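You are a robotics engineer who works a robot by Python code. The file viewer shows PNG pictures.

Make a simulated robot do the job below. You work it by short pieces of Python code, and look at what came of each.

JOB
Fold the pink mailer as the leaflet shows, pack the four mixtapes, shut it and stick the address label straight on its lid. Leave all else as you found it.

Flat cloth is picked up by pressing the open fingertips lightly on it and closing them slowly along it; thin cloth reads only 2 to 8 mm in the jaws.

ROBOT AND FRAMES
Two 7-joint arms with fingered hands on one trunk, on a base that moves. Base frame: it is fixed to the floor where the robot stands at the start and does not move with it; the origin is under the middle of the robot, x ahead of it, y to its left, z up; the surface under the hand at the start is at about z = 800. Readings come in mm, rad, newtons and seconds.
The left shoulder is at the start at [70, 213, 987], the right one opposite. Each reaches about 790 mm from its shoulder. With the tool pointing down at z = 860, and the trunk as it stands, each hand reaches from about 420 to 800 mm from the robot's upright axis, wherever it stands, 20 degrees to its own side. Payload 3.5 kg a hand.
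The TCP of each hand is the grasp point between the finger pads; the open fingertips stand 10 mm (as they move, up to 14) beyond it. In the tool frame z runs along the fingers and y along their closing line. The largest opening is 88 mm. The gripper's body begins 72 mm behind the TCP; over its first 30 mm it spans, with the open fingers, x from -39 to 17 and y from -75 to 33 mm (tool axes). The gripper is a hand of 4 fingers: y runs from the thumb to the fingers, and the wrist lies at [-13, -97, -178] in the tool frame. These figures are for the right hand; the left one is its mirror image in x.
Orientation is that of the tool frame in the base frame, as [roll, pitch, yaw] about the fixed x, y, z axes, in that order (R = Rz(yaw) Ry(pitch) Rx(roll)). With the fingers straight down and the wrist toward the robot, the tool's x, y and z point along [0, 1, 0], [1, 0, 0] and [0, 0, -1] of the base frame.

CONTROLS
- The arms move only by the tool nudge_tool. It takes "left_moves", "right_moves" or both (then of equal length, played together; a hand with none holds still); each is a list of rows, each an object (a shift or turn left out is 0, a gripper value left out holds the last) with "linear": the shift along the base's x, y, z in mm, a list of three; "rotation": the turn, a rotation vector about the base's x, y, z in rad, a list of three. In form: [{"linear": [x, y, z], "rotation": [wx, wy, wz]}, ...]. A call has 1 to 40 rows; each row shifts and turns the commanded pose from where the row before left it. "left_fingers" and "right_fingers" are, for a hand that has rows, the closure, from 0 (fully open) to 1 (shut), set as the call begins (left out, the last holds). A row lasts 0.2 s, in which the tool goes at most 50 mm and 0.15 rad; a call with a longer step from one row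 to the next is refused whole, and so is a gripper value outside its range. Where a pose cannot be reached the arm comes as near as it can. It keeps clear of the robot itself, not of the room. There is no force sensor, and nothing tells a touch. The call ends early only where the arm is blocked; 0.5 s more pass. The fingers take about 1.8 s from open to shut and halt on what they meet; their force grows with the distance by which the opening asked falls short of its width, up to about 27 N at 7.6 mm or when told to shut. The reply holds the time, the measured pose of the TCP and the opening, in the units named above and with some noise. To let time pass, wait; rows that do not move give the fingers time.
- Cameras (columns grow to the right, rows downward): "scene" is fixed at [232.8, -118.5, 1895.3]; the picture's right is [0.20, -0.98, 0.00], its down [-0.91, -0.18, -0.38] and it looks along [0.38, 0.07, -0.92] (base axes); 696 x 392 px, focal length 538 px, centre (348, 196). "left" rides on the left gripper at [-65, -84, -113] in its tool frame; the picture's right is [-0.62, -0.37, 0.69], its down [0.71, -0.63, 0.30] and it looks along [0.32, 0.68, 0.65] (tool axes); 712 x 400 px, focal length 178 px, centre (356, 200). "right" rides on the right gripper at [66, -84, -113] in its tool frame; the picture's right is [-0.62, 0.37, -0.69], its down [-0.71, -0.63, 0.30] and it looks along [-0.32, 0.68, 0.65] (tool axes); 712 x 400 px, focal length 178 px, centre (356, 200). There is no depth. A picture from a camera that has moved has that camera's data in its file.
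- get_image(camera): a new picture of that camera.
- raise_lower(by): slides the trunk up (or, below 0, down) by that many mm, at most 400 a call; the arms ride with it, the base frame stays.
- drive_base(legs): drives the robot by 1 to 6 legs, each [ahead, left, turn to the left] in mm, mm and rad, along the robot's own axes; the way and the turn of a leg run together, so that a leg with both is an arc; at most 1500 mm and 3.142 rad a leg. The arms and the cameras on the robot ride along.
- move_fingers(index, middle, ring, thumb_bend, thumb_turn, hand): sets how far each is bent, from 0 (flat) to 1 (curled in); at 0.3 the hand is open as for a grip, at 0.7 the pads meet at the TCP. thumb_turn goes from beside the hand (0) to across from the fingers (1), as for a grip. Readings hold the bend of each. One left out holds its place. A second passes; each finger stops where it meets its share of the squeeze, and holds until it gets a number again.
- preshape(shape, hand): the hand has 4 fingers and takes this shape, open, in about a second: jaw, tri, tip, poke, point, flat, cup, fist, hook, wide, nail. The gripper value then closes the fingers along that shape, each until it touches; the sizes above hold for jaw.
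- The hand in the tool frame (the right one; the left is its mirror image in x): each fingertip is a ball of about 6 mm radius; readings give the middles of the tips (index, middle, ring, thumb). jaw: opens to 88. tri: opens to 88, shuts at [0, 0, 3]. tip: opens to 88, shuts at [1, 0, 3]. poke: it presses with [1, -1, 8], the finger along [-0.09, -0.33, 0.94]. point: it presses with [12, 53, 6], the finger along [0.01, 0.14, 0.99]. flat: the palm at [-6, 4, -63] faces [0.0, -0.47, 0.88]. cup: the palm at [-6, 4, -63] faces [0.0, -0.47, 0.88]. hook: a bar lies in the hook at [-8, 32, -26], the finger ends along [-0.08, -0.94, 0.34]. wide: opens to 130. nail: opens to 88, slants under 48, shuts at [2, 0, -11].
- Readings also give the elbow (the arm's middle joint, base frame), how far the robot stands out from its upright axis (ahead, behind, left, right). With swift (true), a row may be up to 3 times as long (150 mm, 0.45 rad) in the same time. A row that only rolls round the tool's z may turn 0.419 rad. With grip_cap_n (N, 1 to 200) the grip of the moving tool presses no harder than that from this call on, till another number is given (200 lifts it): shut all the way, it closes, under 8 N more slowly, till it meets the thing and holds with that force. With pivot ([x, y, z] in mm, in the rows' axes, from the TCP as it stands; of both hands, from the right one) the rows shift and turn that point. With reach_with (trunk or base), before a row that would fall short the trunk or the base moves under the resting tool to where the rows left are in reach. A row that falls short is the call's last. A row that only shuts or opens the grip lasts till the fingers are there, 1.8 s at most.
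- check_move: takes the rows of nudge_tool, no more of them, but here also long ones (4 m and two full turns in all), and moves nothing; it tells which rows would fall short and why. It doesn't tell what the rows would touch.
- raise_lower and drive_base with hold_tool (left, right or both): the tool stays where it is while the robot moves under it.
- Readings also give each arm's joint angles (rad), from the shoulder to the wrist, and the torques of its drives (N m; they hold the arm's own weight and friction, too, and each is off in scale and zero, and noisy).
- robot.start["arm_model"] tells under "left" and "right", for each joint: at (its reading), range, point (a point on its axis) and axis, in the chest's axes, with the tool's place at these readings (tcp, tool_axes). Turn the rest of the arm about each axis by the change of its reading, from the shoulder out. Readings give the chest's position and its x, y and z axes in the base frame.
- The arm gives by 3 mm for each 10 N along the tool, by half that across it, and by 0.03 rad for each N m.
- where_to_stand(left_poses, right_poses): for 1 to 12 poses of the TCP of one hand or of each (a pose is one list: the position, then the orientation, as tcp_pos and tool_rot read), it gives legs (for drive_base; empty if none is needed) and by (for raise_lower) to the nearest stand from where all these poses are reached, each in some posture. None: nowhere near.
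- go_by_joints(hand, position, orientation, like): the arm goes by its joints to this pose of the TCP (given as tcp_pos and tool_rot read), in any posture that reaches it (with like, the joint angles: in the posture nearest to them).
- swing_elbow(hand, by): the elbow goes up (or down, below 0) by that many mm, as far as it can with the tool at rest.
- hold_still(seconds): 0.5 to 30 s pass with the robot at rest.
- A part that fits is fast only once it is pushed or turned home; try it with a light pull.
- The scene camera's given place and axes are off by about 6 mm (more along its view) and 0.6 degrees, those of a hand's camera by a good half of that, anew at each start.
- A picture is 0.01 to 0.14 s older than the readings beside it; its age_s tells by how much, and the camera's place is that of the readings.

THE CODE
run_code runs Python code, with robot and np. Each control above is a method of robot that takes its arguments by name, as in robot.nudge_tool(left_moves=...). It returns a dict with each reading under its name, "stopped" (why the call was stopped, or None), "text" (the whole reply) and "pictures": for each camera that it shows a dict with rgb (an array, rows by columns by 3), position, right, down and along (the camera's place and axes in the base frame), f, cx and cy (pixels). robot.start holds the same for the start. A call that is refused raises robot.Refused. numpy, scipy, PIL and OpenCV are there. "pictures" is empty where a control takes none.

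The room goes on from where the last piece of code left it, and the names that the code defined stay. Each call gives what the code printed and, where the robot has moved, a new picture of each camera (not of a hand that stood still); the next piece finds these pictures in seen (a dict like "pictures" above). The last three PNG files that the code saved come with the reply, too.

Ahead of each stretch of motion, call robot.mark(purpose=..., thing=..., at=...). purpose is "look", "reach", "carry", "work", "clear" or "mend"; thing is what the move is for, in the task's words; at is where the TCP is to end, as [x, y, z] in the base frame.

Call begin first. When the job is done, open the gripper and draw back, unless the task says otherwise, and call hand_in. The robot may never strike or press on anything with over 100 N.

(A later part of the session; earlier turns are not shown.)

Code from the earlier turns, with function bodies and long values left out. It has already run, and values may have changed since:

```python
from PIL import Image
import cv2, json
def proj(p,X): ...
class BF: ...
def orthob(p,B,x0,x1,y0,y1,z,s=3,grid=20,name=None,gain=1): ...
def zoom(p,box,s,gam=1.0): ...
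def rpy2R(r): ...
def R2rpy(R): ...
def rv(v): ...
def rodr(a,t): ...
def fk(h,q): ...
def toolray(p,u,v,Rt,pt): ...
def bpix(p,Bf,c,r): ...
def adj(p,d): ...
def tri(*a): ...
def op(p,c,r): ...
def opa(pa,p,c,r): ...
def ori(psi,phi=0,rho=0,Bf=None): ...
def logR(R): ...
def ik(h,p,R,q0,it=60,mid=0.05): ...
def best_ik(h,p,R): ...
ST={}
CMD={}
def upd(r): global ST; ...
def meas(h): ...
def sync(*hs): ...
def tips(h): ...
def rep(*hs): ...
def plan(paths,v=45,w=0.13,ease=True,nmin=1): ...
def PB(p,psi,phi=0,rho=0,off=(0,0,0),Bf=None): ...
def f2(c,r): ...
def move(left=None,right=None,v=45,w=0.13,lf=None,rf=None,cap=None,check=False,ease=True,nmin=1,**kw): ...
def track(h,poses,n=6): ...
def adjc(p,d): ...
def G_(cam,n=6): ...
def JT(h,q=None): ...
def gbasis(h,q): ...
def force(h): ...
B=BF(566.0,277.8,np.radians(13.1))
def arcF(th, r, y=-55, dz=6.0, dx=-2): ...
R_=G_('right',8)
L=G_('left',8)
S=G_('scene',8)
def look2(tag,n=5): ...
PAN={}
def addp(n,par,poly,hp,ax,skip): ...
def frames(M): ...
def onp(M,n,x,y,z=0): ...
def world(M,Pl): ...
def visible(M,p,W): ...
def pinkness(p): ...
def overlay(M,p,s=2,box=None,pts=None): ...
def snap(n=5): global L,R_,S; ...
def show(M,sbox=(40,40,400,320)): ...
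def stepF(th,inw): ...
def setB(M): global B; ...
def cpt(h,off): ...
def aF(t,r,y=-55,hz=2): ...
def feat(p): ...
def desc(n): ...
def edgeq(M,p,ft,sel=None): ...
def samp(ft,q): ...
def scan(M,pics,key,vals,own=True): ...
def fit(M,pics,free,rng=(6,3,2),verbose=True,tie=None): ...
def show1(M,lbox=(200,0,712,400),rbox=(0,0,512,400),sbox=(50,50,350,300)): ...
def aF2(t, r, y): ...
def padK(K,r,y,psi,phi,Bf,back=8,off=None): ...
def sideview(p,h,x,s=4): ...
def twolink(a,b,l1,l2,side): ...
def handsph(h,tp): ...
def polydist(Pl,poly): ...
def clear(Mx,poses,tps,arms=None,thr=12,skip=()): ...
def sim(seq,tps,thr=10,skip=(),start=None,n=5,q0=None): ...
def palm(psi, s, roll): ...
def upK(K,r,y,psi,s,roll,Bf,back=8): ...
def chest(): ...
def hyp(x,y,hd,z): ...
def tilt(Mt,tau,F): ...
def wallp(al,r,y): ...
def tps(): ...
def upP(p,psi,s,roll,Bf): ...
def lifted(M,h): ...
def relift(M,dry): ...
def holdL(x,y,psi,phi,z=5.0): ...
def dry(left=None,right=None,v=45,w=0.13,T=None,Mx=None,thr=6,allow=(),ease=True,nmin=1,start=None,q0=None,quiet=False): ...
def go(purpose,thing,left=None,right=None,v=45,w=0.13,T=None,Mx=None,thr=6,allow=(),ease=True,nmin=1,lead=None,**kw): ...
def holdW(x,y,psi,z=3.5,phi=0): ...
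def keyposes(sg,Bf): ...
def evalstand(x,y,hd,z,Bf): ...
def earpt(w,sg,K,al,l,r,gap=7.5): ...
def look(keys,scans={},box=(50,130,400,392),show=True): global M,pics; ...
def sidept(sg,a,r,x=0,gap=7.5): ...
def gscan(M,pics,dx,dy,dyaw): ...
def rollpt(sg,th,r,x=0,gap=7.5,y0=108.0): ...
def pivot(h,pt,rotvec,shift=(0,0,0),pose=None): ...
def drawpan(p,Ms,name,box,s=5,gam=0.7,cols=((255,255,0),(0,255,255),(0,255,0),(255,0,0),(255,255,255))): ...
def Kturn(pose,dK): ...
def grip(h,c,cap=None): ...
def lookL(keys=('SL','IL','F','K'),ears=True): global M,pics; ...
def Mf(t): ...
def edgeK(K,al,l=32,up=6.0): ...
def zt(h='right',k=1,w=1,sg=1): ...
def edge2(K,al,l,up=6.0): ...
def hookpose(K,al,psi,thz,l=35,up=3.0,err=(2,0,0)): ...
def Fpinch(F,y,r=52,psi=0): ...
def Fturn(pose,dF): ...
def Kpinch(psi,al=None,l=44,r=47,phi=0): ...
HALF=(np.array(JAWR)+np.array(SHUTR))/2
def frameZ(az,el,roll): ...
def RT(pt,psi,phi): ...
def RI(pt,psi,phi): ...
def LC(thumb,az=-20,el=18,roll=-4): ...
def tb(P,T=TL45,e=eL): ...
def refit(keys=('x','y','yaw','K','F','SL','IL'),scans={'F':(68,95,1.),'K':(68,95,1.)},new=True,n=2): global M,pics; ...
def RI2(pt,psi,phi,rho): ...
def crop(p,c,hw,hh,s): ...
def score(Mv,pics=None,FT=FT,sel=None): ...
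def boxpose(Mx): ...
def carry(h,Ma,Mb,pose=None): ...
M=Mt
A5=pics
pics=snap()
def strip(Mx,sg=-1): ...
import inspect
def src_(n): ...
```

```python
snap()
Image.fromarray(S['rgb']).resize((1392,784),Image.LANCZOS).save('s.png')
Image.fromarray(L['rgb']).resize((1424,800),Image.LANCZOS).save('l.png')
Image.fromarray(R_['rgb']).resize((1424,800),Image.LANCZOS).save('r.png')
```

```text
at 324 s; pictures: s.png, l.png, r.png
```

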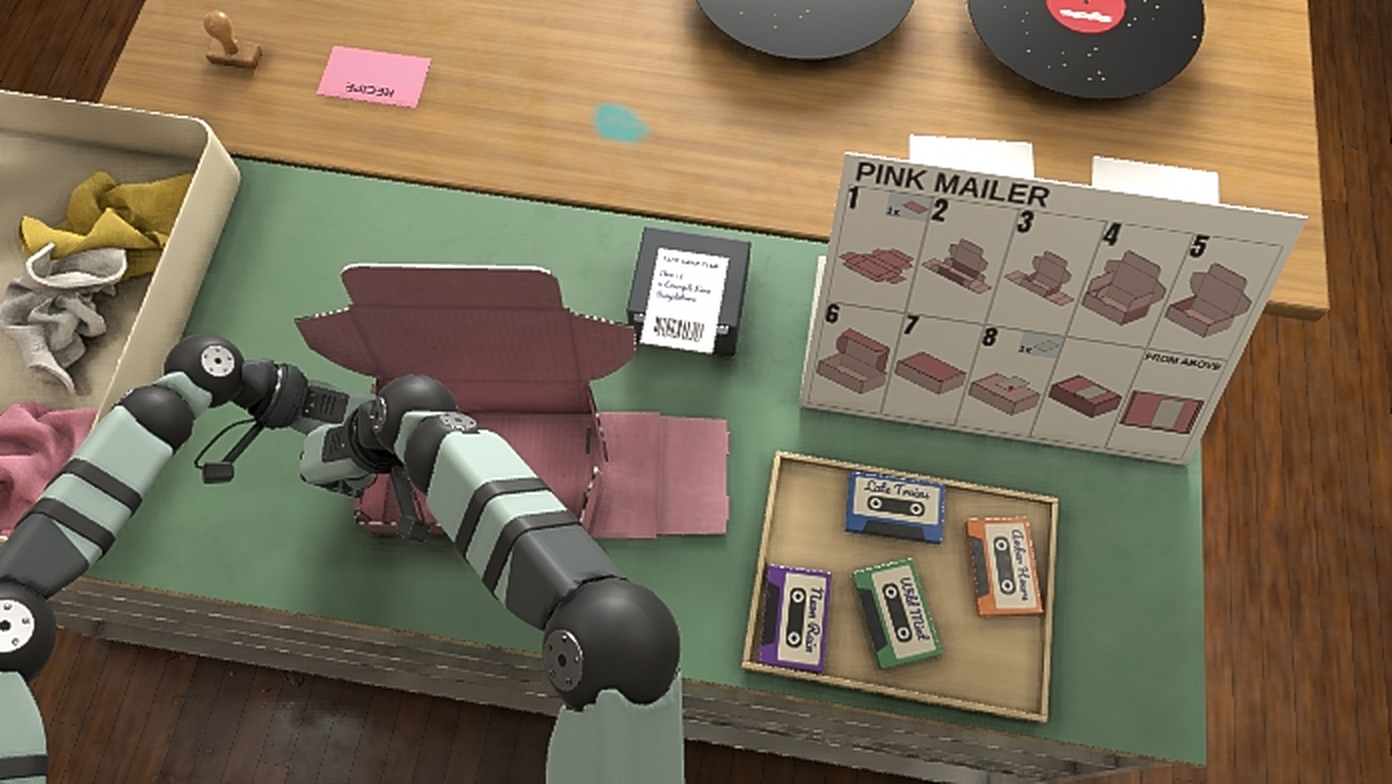

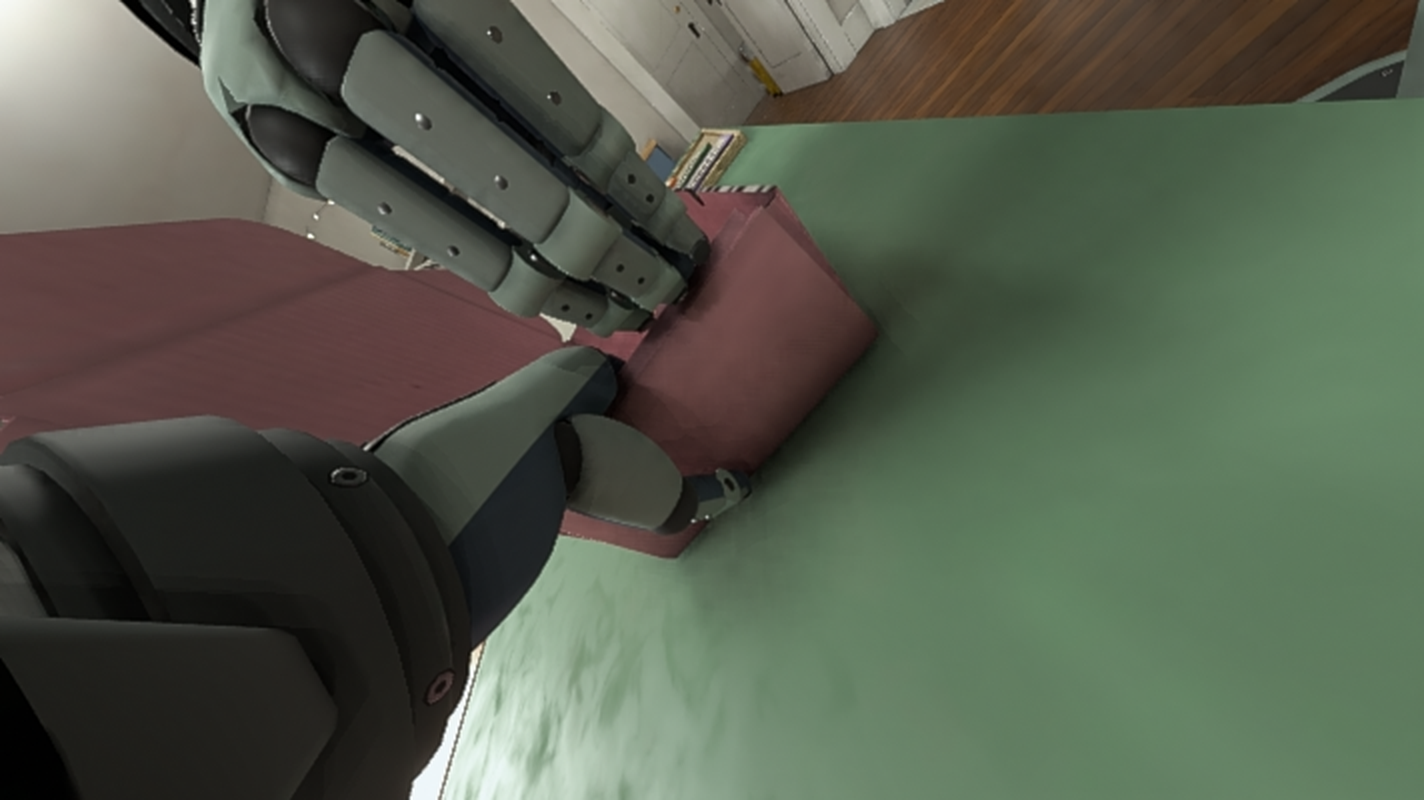

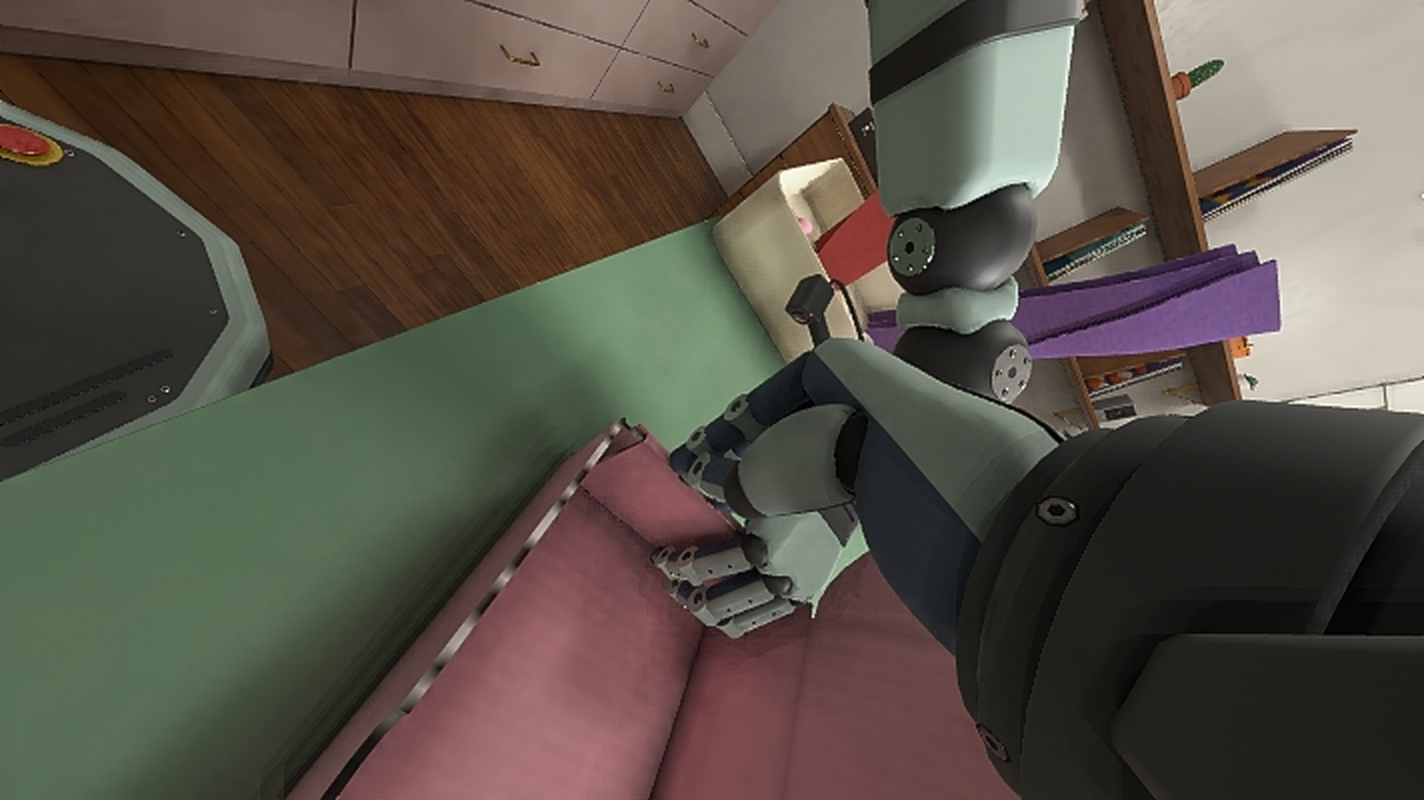

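```python
def avg(cam,n=6):
    ps=[robot.get_image(camera=cam)['pictures'][cam] for i in range(n)]
    p=dict(ps[0]); p['rgb']=np.mean([q['rgb'].astype(float) for q in ps],0); return p
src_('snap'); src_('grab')
a=crop(L,B.w((-58,107,50)),60,50,8); b=crop(R_,B.w((-50,107,40)),60,50,8)
def st(a):
    a=a.astype(float); lo,hi=np.percentile(a,[1,99.5]); return (np.clip((a-lo)/(hi-lo),0,1)**0.7*255).astype(np.uint8)
Image.fromarray(st(a)).save('a.png'); Image.fromarray(st(b)).save('b.png')
print(force('right'),force('left'))
print(B.l(tips('left')).round(1),B.l(tips('right')).round(1))
```

```text
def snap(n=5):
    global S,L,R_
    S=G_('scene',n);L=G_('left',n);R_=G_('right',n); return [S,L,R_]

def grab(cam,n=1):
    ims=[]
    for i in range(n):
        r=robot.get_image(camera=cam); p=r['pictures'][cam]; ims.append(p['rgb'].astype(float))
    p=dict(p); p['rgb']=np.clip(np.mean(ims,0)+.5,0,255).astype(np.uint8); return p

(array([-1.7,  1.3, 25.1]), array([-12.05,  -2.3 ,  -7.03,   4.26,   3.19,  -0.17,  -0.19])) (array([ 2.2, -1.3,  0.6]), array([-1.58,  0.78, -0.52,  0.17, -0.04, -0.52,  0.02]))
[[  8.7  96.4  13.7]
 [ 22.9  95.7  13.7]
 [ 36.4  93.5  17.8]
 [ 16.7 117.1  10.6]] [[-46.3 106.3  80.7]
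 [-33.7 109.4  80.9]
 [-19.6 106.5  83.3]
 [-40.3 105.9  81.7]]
at 324 s; pictures: a.png, b.png
```

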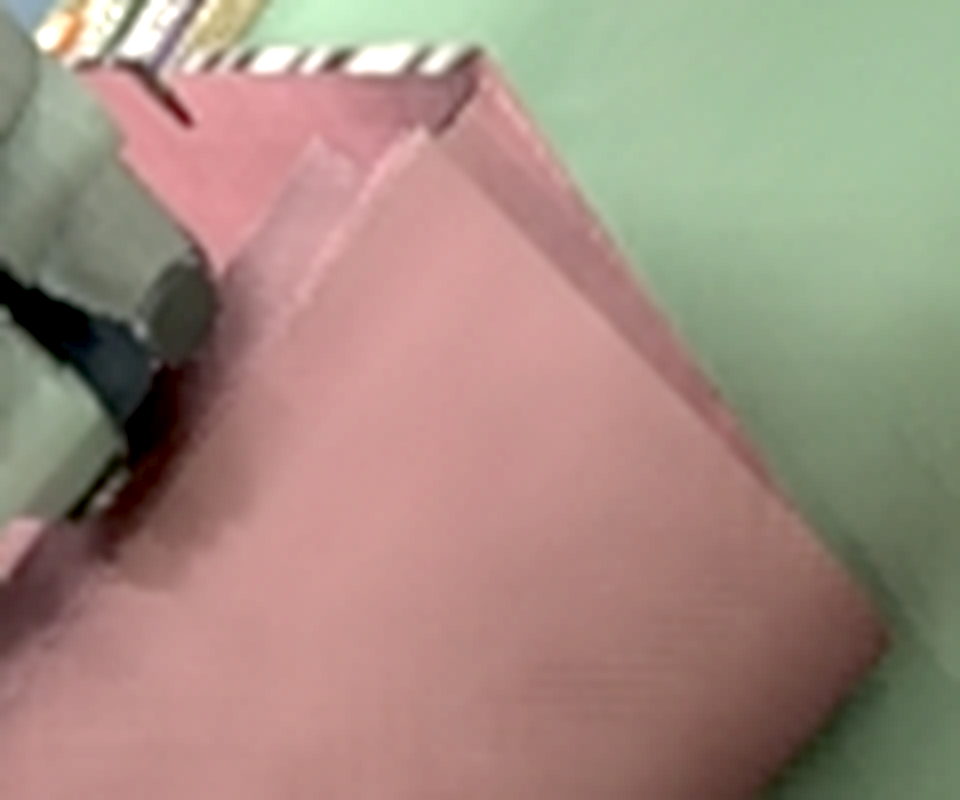

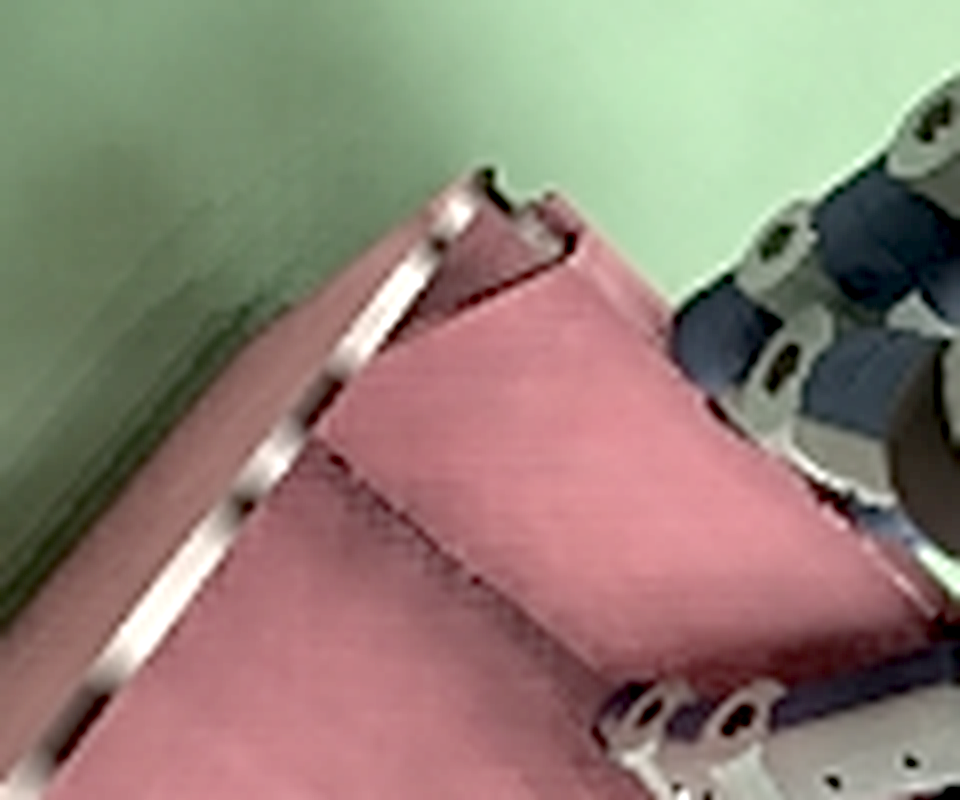

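```python
def cu(name='a.png'):
    snap()
    a=crop(L,B.w((-58,107,62)),32,32,12); b=crop(R_,B.w((-42,105,30)),48,48,8)
    Image.fromarray(np.hstack([st(a),st(b)])).save(name)
def topP(y,z,x=-44): return PB(np.array((x,y,z))-np.array((1.3,.5,-1.1)),88,0,off=(0,0,3))
cu('a.png')
robot.mark(purpose='work',thing='left inner wall of the mailer (tabs into slots)',at=[round(float(a),1) for a in topP(103.8,58)[0]])
move(right=[topP(107.0,79),topP(103.8,79.5)],v=15)
grip('left',1.0,10)
print(ST['left_finger_gap'])
move(right=[topP(103.8,58)],v=8)
print(force('right')[0],force('left')[0],ST['left_finger_gap'])
print(B.l(tips('left')).round(1),B.l(tips('right')).round(1))
cu('b.png')
```

```text
8.3
[-2.3  2.7 35.7] [ 4.1 -0.3 -0.7] 8.0
[[  9.9 100.1  12.9]
 [ 24.9  99.6  13.5]
 [ 38.1  99.   16.6]
 [ 16.7 117.6  10.4]] [[-46.6 106.6  80.5]
 [-33.3 108.9  80.3]
 [-19.4 106.   82.9]
 [-39.4 107.4  81.5]]
at 326 s; pictures: scene, a.png, b.png
```

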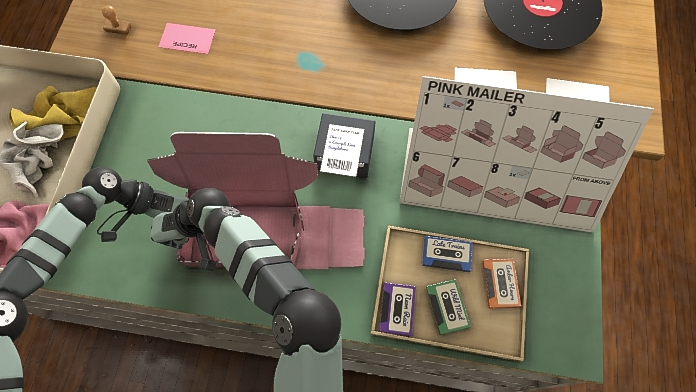

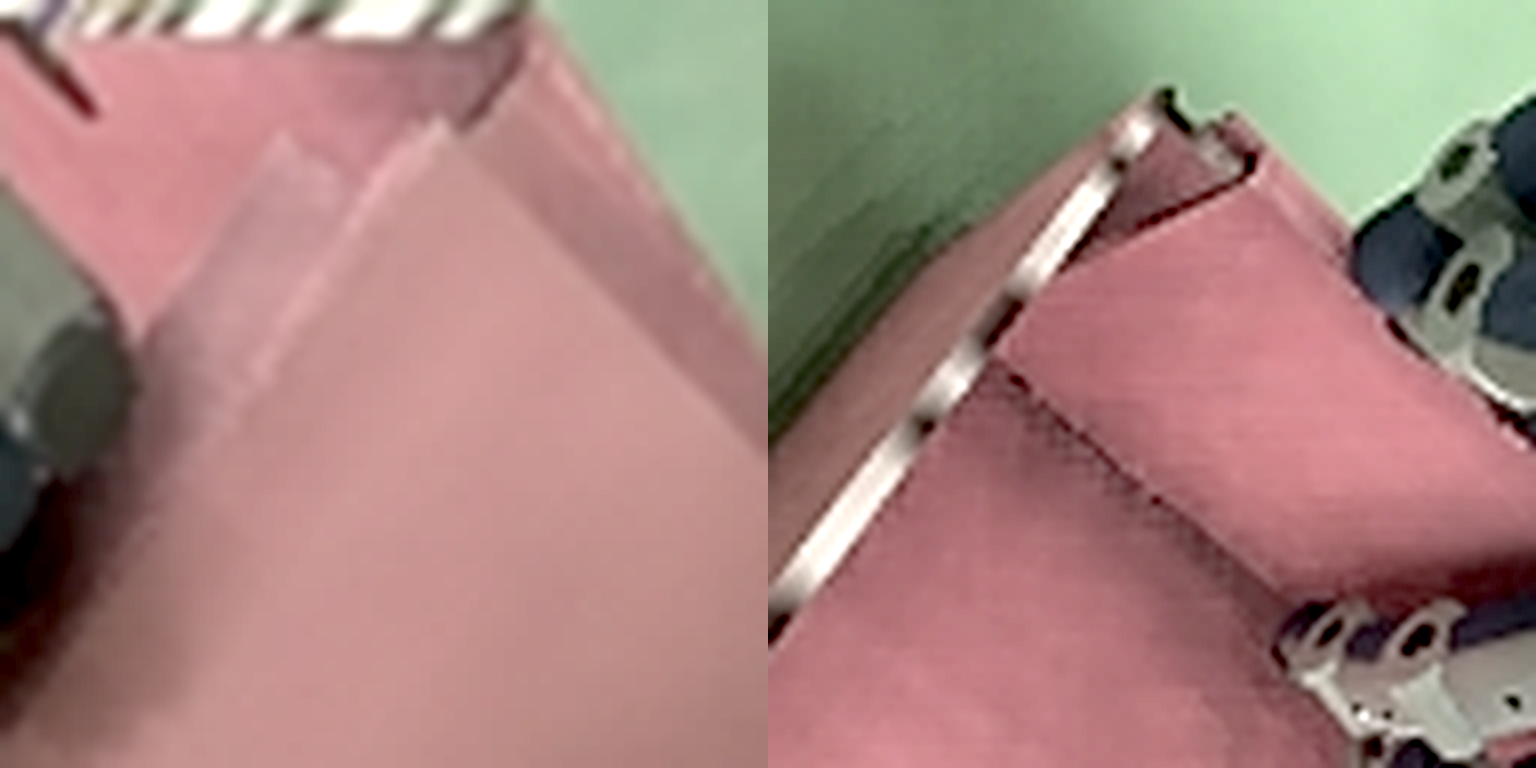

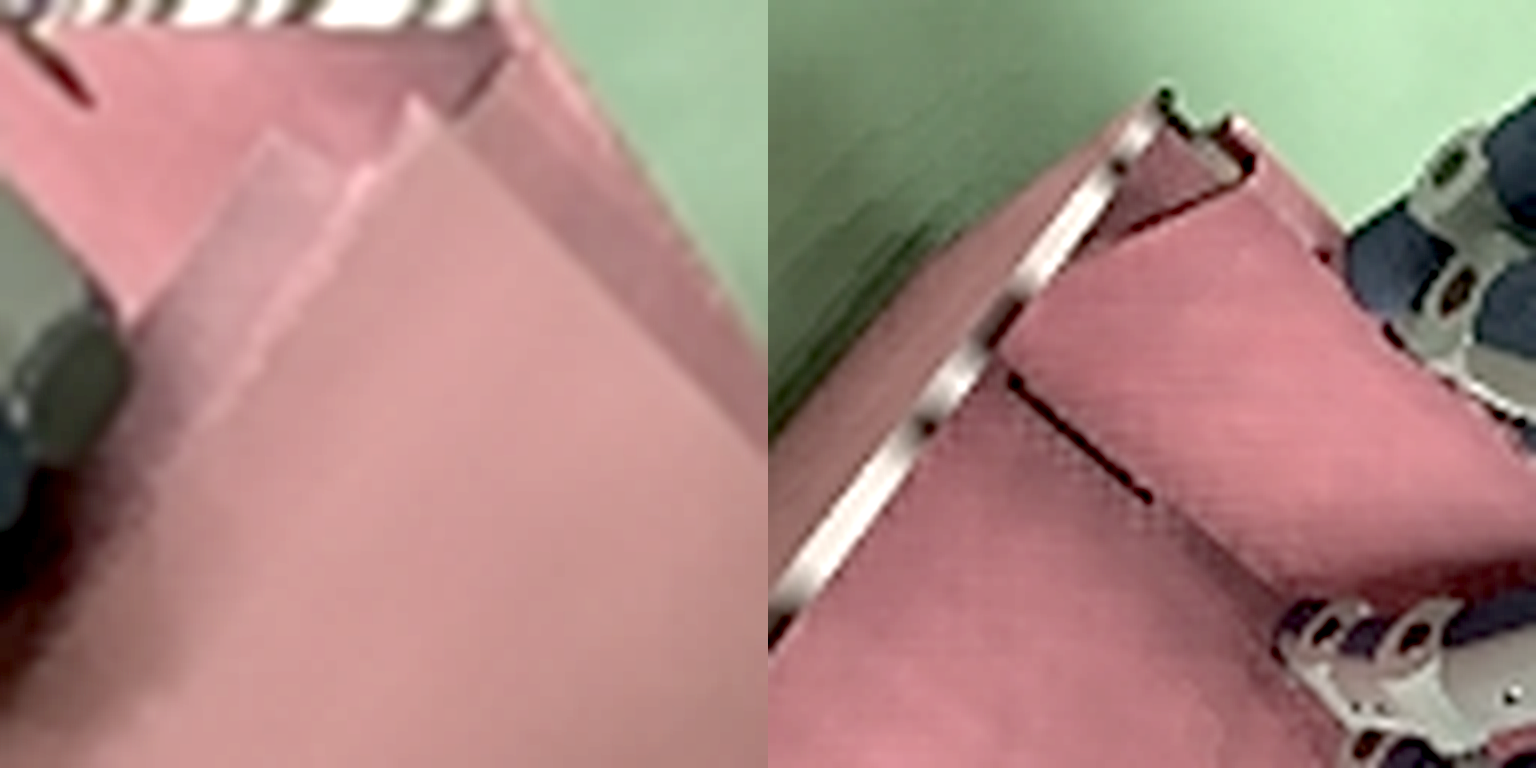

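```python
def cuo(Mx,name='a.png',cL=(-58,107,62),cR=(-50,105,55)):
    out=[]
    for p,c,hw,s in ((L,cL,32,12),(R_,cR,24,16)):
        c=B.w(c); u=proj(p,np.array([c]))[0]; o=np.array([int(u[0]-hw),int(u[1]-hw)]); a=st(crop(p,c,hw,hw,s)).copy()
        for TLv,col in ((90,(0,255,0)),(70,(0,0,255))):
            sp=strip({**Mx,'TL':TLv,'IL':90+90-TLv+ (90-Mx['SL'])})
            pts=(proj(p,np.array([sp[k] for k in ('P1','P3','P2','P4','P5')]))+.5-o)*s
            cv2.polylines(a,[pts.astype(np.int32)],False,col,1)
            for q in pts: cv2.circle(a,tuple(int(v) for v in q),3,col,-1)
        for q in (proj(p,tips('right'))+.5-o)*s: cv2.circle(a,tuple(int(v) for v in q),4,(255,255,0),-1)
        out.append(a)
    Image.fromarray(np.hstack(out)).save(name)
cuo({**M,'SL':89})
print(B.l(L['position']),B.l(R_['position']))
```

```text
[-41.11679964 222.5581676  108.8496997 ] [-112.80991323   25.08188338  191.50092713]
at 326 s; pictures: a.png
```

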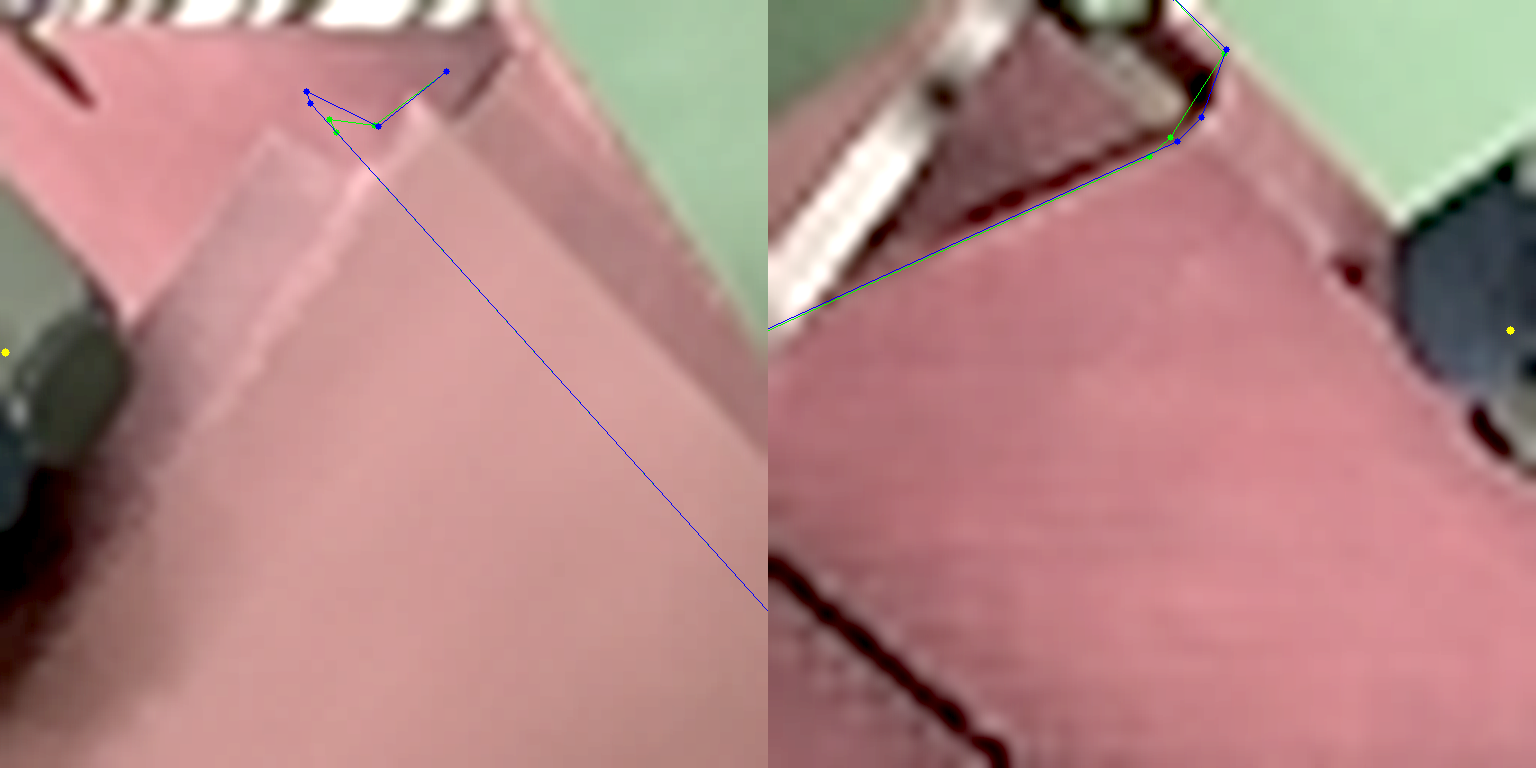

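```python
robot.mark(purpose='work',thing='left inner wall of the mailer (tabs into slots)',at=[round(float(a),1) for a in topP(102.8,58)[0]])
move(right=[topP(103.8,78),topP(103.3,86),topP(102.8,82)],v=14)
print(force('right')[0],B.l(tips('right')).round(1).tolist())
move(right=[topP(102.8,58)],v=8)
print(force('right')[0],force('left')[0],ST['left_finger_gap'])
print(B.l(tips('left')).round(1).tolist(),B.l(tips('right')).round(1).tolist())
cu('b.png')
```

```text
[ 0.5  3.6 -0.8] [[-47.5, 102.8, 84.8], [-34.0, 107.2, 82.0], [-20.3, 102.2, 86.7], [-40.3, 103.6, 85.6]]
[-3.5  4.2 36.1] [ 4.7 -1.3 -0.5] 8.2
[[10.8, 99.3, 13.8], [25.8, 98.8, 14.4], [39.0, 98.3, 17.5], [17.6, 116.1, 10.9]] [[-47.9, 104.5, 79.1], [-34.1, 106.5, 80.3], [-20.8, 105.1, 81.8], [-42.2, 105.5, 80.0]]
at 329 s; pictures: scene, b.png
```

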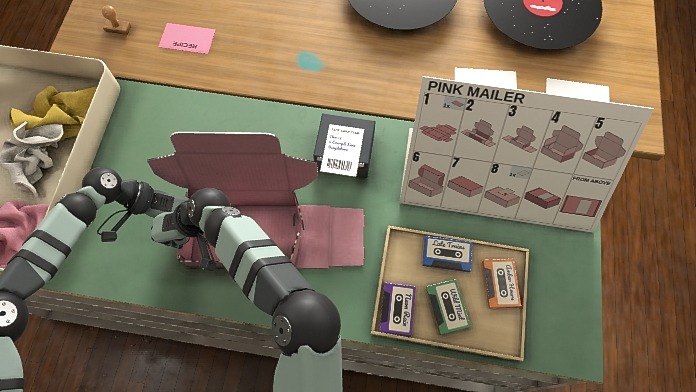

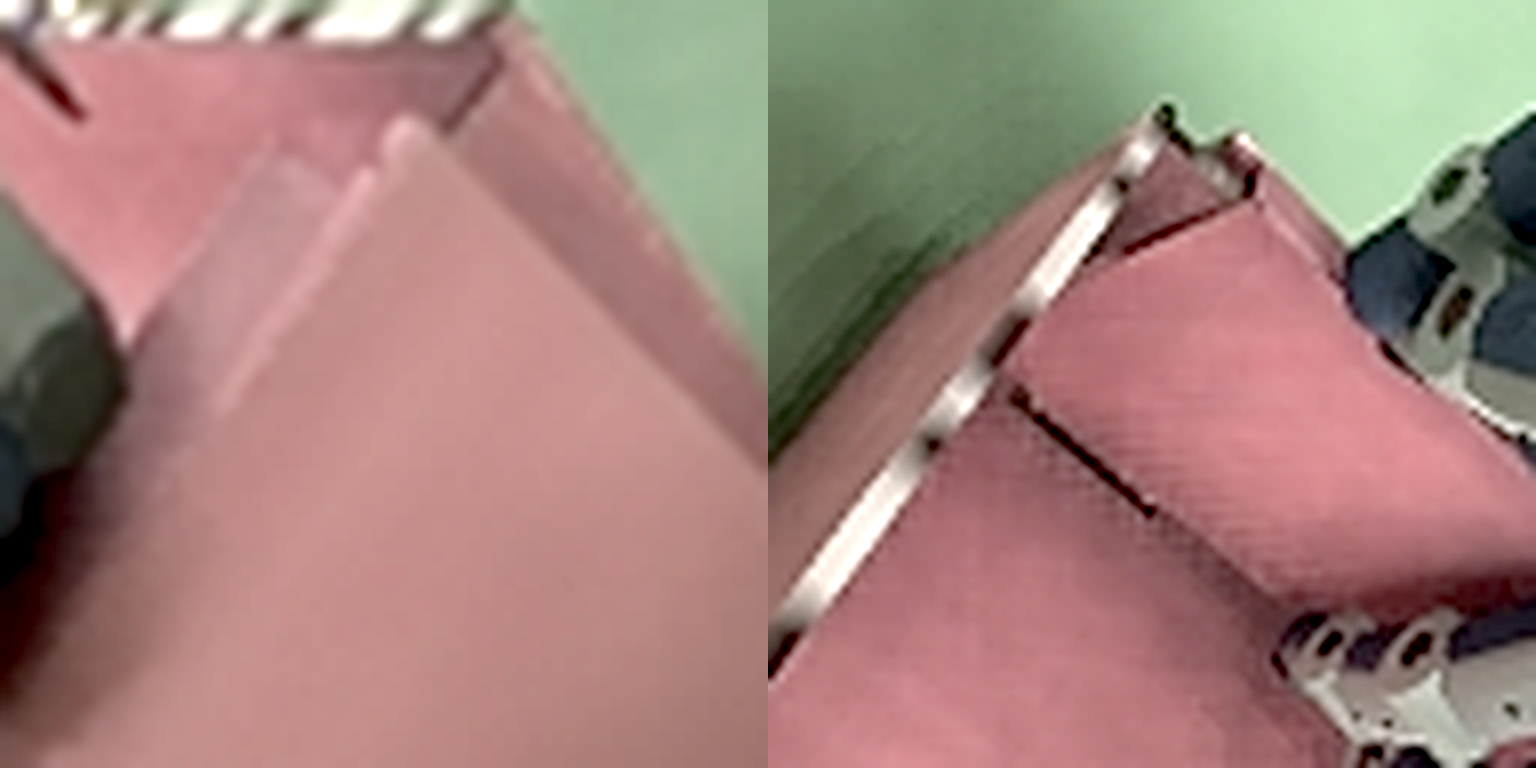

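```python
robot.mark(purpose='clear',thing='left inner wall of the mailer',at=[round(float(a),1) for a in topP(102.8,92)[0]])
grip('left',0.72,10)
print(ST['left_finger_gap']); cu('a.png')
move(right=[topP(102.8,78),topP(102.8,92)],v=12)
print(force('right')[0],force('left')[0],ST['left_finger_gap'])
print(B.l(tips('left')).round(1).tolist(),B.l(tips('right')).round(1).tolist())
cu('b.png')
```

```text
26.0
[-0.  -0.1 -1.3] [-2.3  0.8  6.9] 23.8
[[13.2, 91.0, 15.6], [27.5, 88.3, 13.9], [41.6, 89.0, 17.6], [21.7, 125.9, 8.3]] [[-48.1, 101.2, 93.8], [-34.3, 104.5, 91.0], [-20.3, 104.2, 95.6], [-40.4, 101.9, 93.9]]
at 333 s; pictures: scene, right, left, a.png, b.png
```

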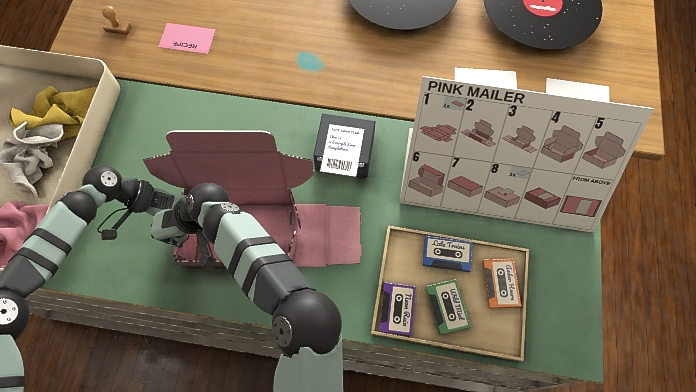

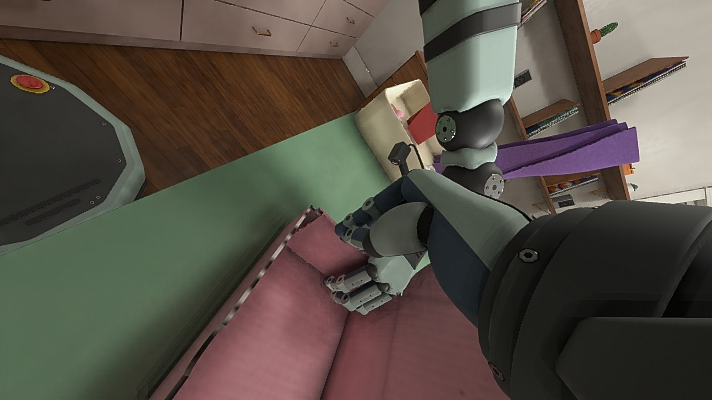

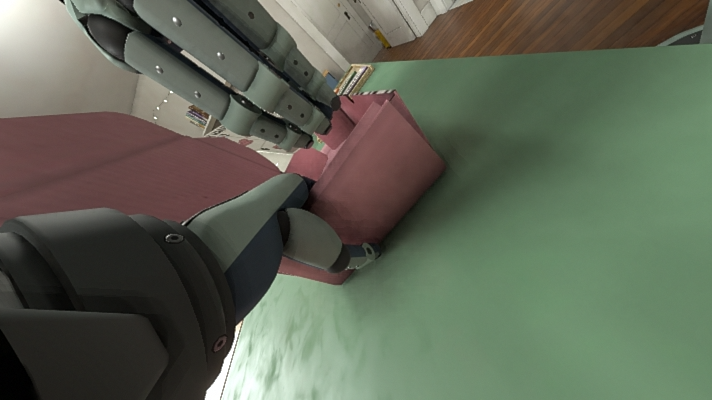

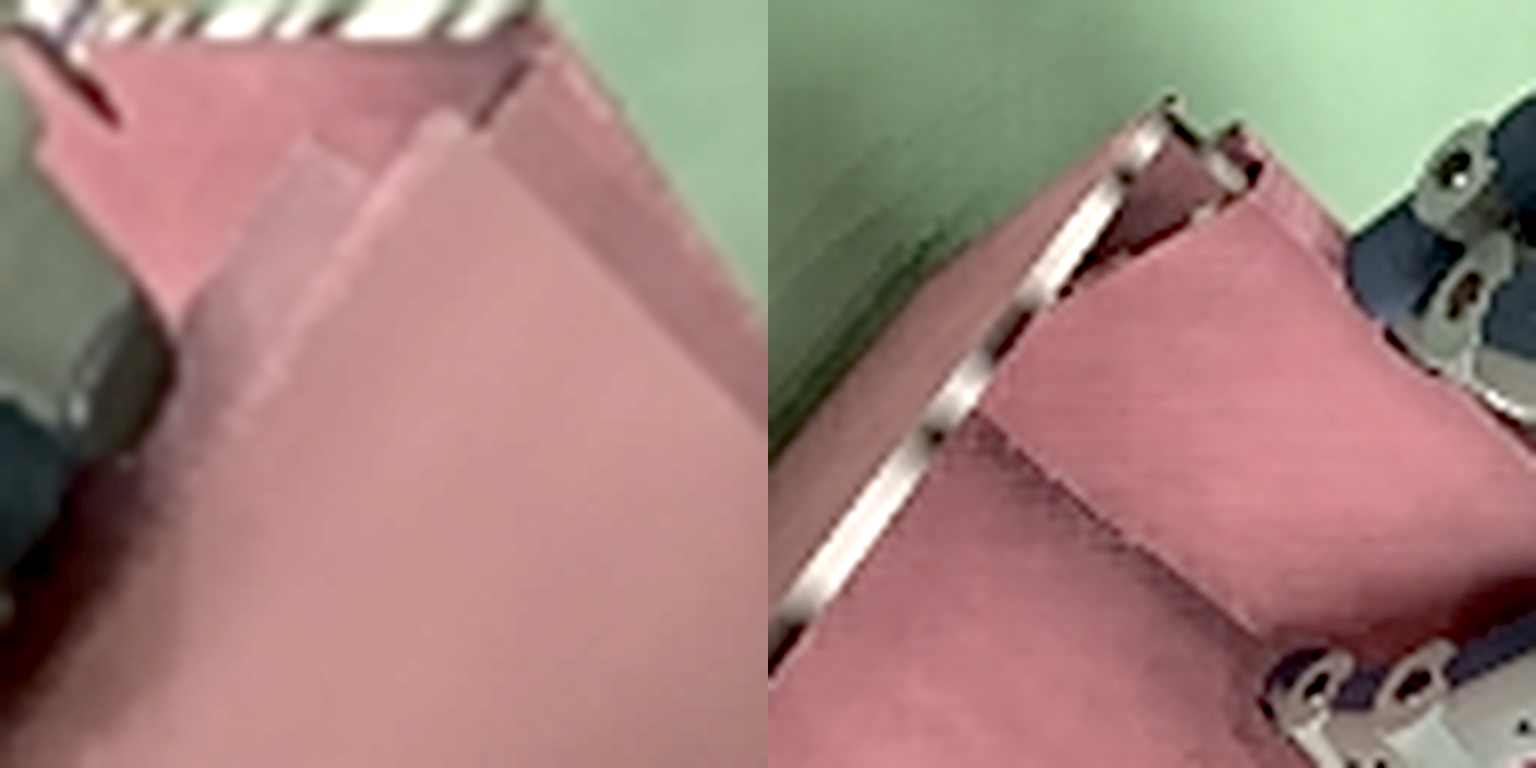

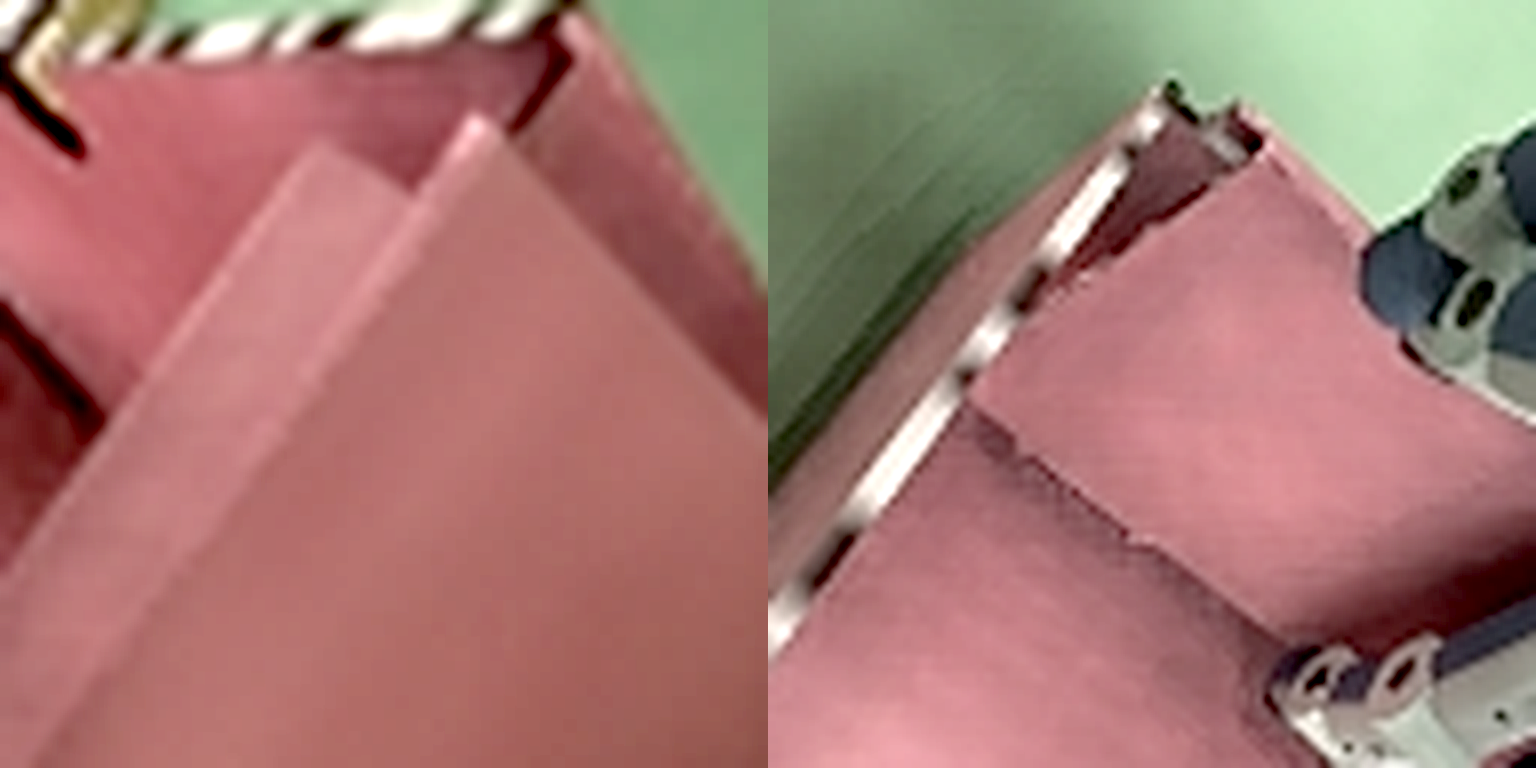

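```python
M.update(TL=68,IL=102)
refit(keys=('x','y','yaw','K','F','SL','IL','eKR','eFR'),scans={'F':(72,95,1.),'K':(72,95,1.),'eKR':(55,95,2.),'eFR':(55,95,2.)})
print({k:round(float(v),1) for k,v in M.items()})
show1(M,sbox=(130,110,400,330))
print(B.l(tips('left')).round(1).tolist(), B.l(CMD['left'][0]).round(1), B.l(meas('left')[0]).round(1))
```

```text
fit {'x': '551.5±0.1', 'y': '176.3±0.2', 'yaw': '11.1±0.1', 'K': '82.4±0.0', 'F': '85.1±0.1', 'SL': '87.2±0.3', 'IL': '99.2±0.4', 'eKR': '66.8±0.7', 'eFR': '79.3±0.6'} n [209, 158, 149] med 0.39
{'x': 551.5, 'y': 176.3, 'yaw': 11.1, 'z': 802.0, 'rx': 0.0, 'ry': 0.0, 'F': 85.1, 'K': 82.4, 'lid': -0.0, 'tuck': 0.0, 'eFL': 96.0, 'eKL': 92.0, 'SL': 87.2, 'TL': 68.0, 'IL': 99.2, 'dL': 2.8, 'eFR': 79.3, 'eKR': 66.8, 'SR': 0.0, 'TR': 0.0, 'IR': 0.0, 'dR': 1.1}
[[12.3, 84.5, 15.6], [26.6, 81.8, 13.9], [40.6, 82.3, 17.6], [21.0, 119.4, 8.3]] [ 15.2 103.9  16.4] [ 19.4 101.7  14.8]
at 333 s; pictures: s.png, h.png
```

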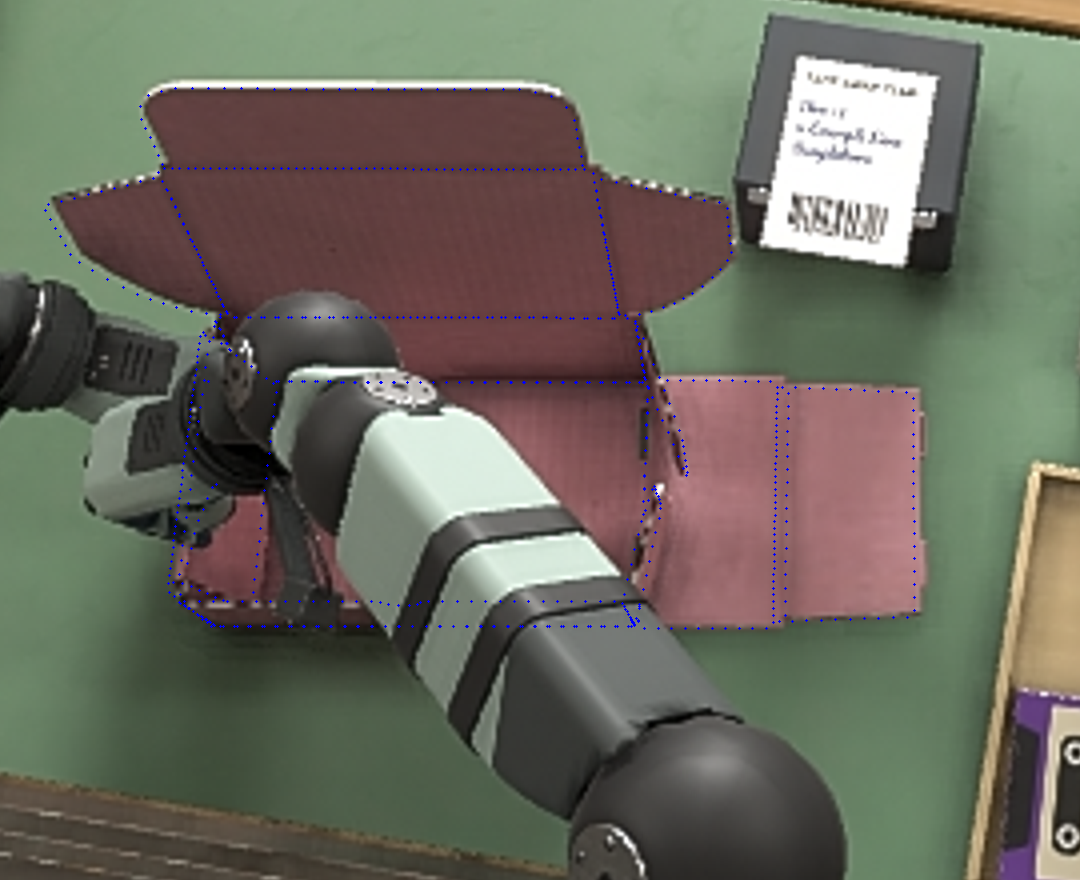

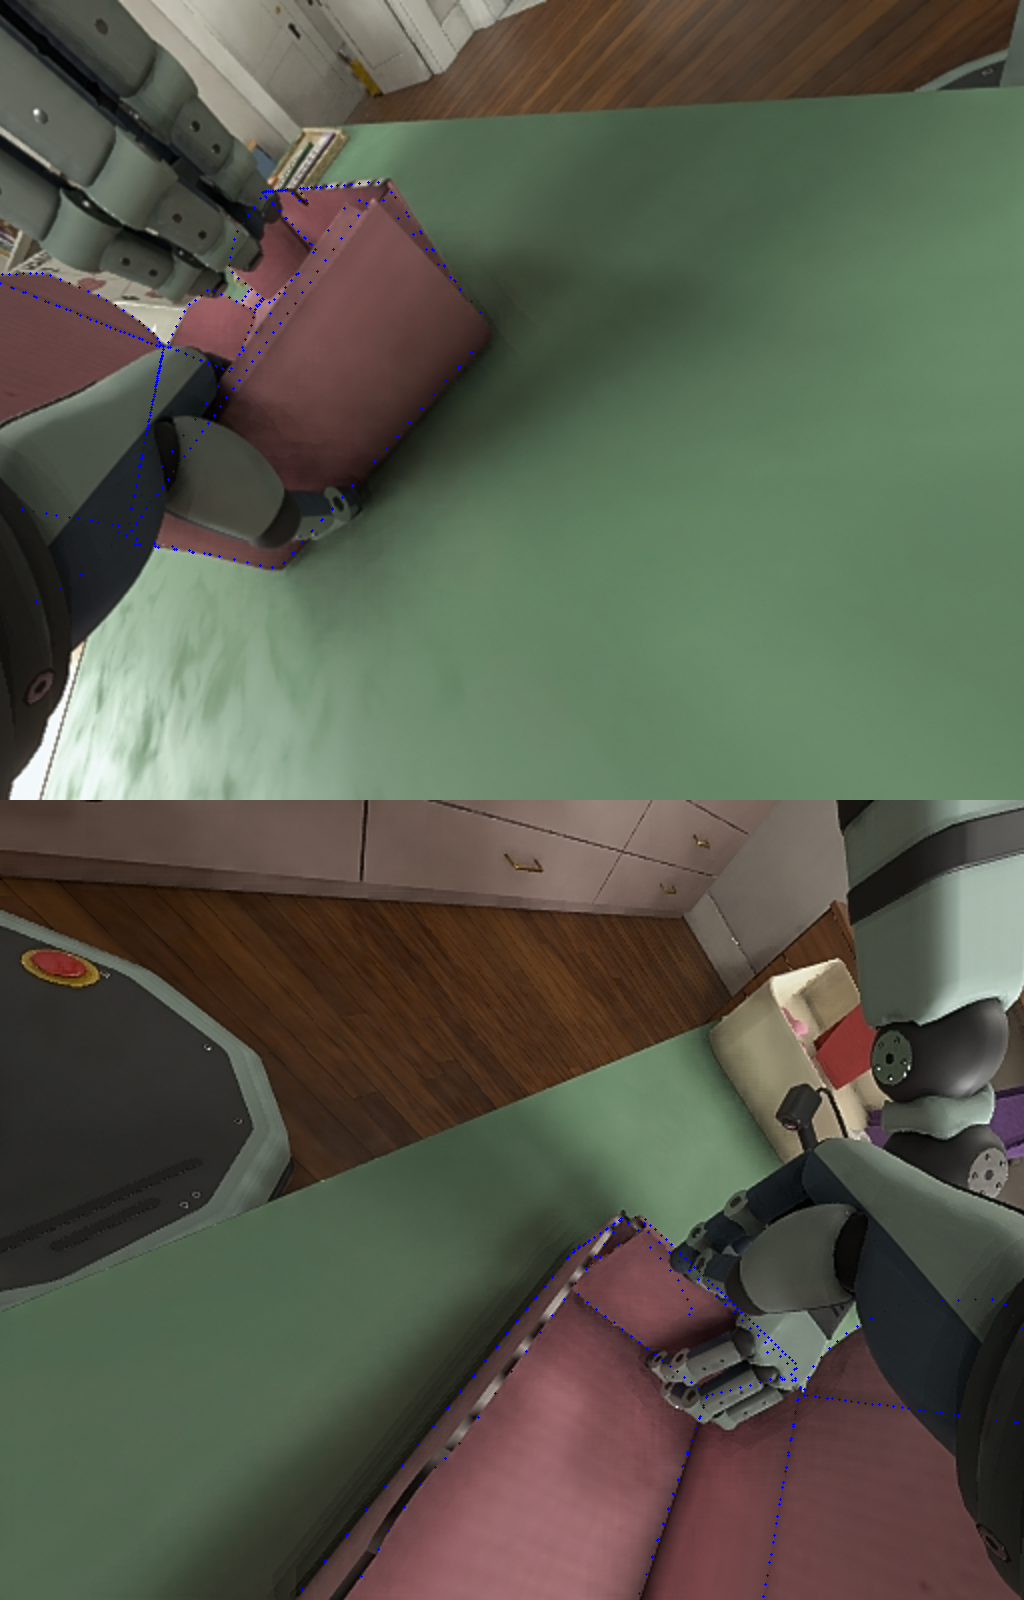

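```python
print(robot.start['arm_model']['right'].keys() if hasattr(robot.start['arm_model']['right'],'keys') else '')
print([j['range'] for j in robot.start['arm_model']['right']['joints']] if 'joints' in robot.start['arm_model']['right'] else robot.start['arm_model']['right'])
def upz(P,dz): return P[0]+np.array([0,0,dz]),P[1]
for psi in (90,100):
    Pk=Kpinch(psi,l=48,r=42)
    path=[PB((-40,70,108),88,0),PB((10,-90,112),psi,0),upz(Pk,42),Pk]
    print(psi,B.l(Pk[0]).round(0)); dry(right=path,T={'right':HALF})
print(HALF)
```

```text
dict_keys(['at', 'range', 'point', 'axis', 'slides', 'tcp', 'tool_axes'])
{'at': [2.91086, 0.18518, 0.73688, 1.52455, 0.91874, -0.70756, -0.28588], 'range': [[-1.15192, 2.96706], [-0.40143, 2.56563], [-2.56563, 2.56563], [0.03491, 2.51327], [-1.46608, 1.46608], [-2.00713, 2.00713], [-3.00197, 3.00197]], 'point': [[67.7, -146.2, 0.2], [67.7, -213.7, 0.2], [87.4, -230.0, 84.9], [155.0, -249.1, 281.3], [328.6, -111.0, 308.5], [397.7, -124.2, 292.0], [431.0, -124.2, 248.2]], 'axis': [[0.0, -1.0, -0.0008], [0.9741, 0.0002, -0.2263], [0.2225, -0.1848, 0.9573], [-0.6237, 0.7277, 0.2854], [-0.1876, 0.2151, -0.9584], [-0.2247, -0.9593, -0.1713], [0.6047, 0.0006, -0.7964]], 'slides': [False, False, False, False, False, False, False], 'tcp': [495.2, -111.5, 114.5], 'tool_axes': [[0.0, 1.0, 0.0008], [1.0, 0.0, 0.0037], [0.0037, 0.0008, -1.0]]}
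90 [  30. -128.   48.]
8 rows; margins {'right': (0.51, 1)} end q {'r': [1.8, 0.3, 0.6, 0.7, -0.0, -1.3, -1.6]} 
  BAD {} 
  near {'l.palm/r.rng': (15, 1)}
100 [  30. -128.   48.]
8 rows; margins {'right': (0.16, 8)} end q {'r': [1.6, 0.1, 0.6, 0.2, -0.0, -1.6, -1.8]} 
  BAD {} 
  near {'r.flange/dR': (1, 8), 'l.palm/r.rng': (15, 1)}
[[  5.   27.5   2.5]
 [ -9.   28.    3. ]
 [-23.   28.    0. ]
 [  0.  -28.5   2. ]]
at 333 s; pictures: none, as the robot has not moved
```

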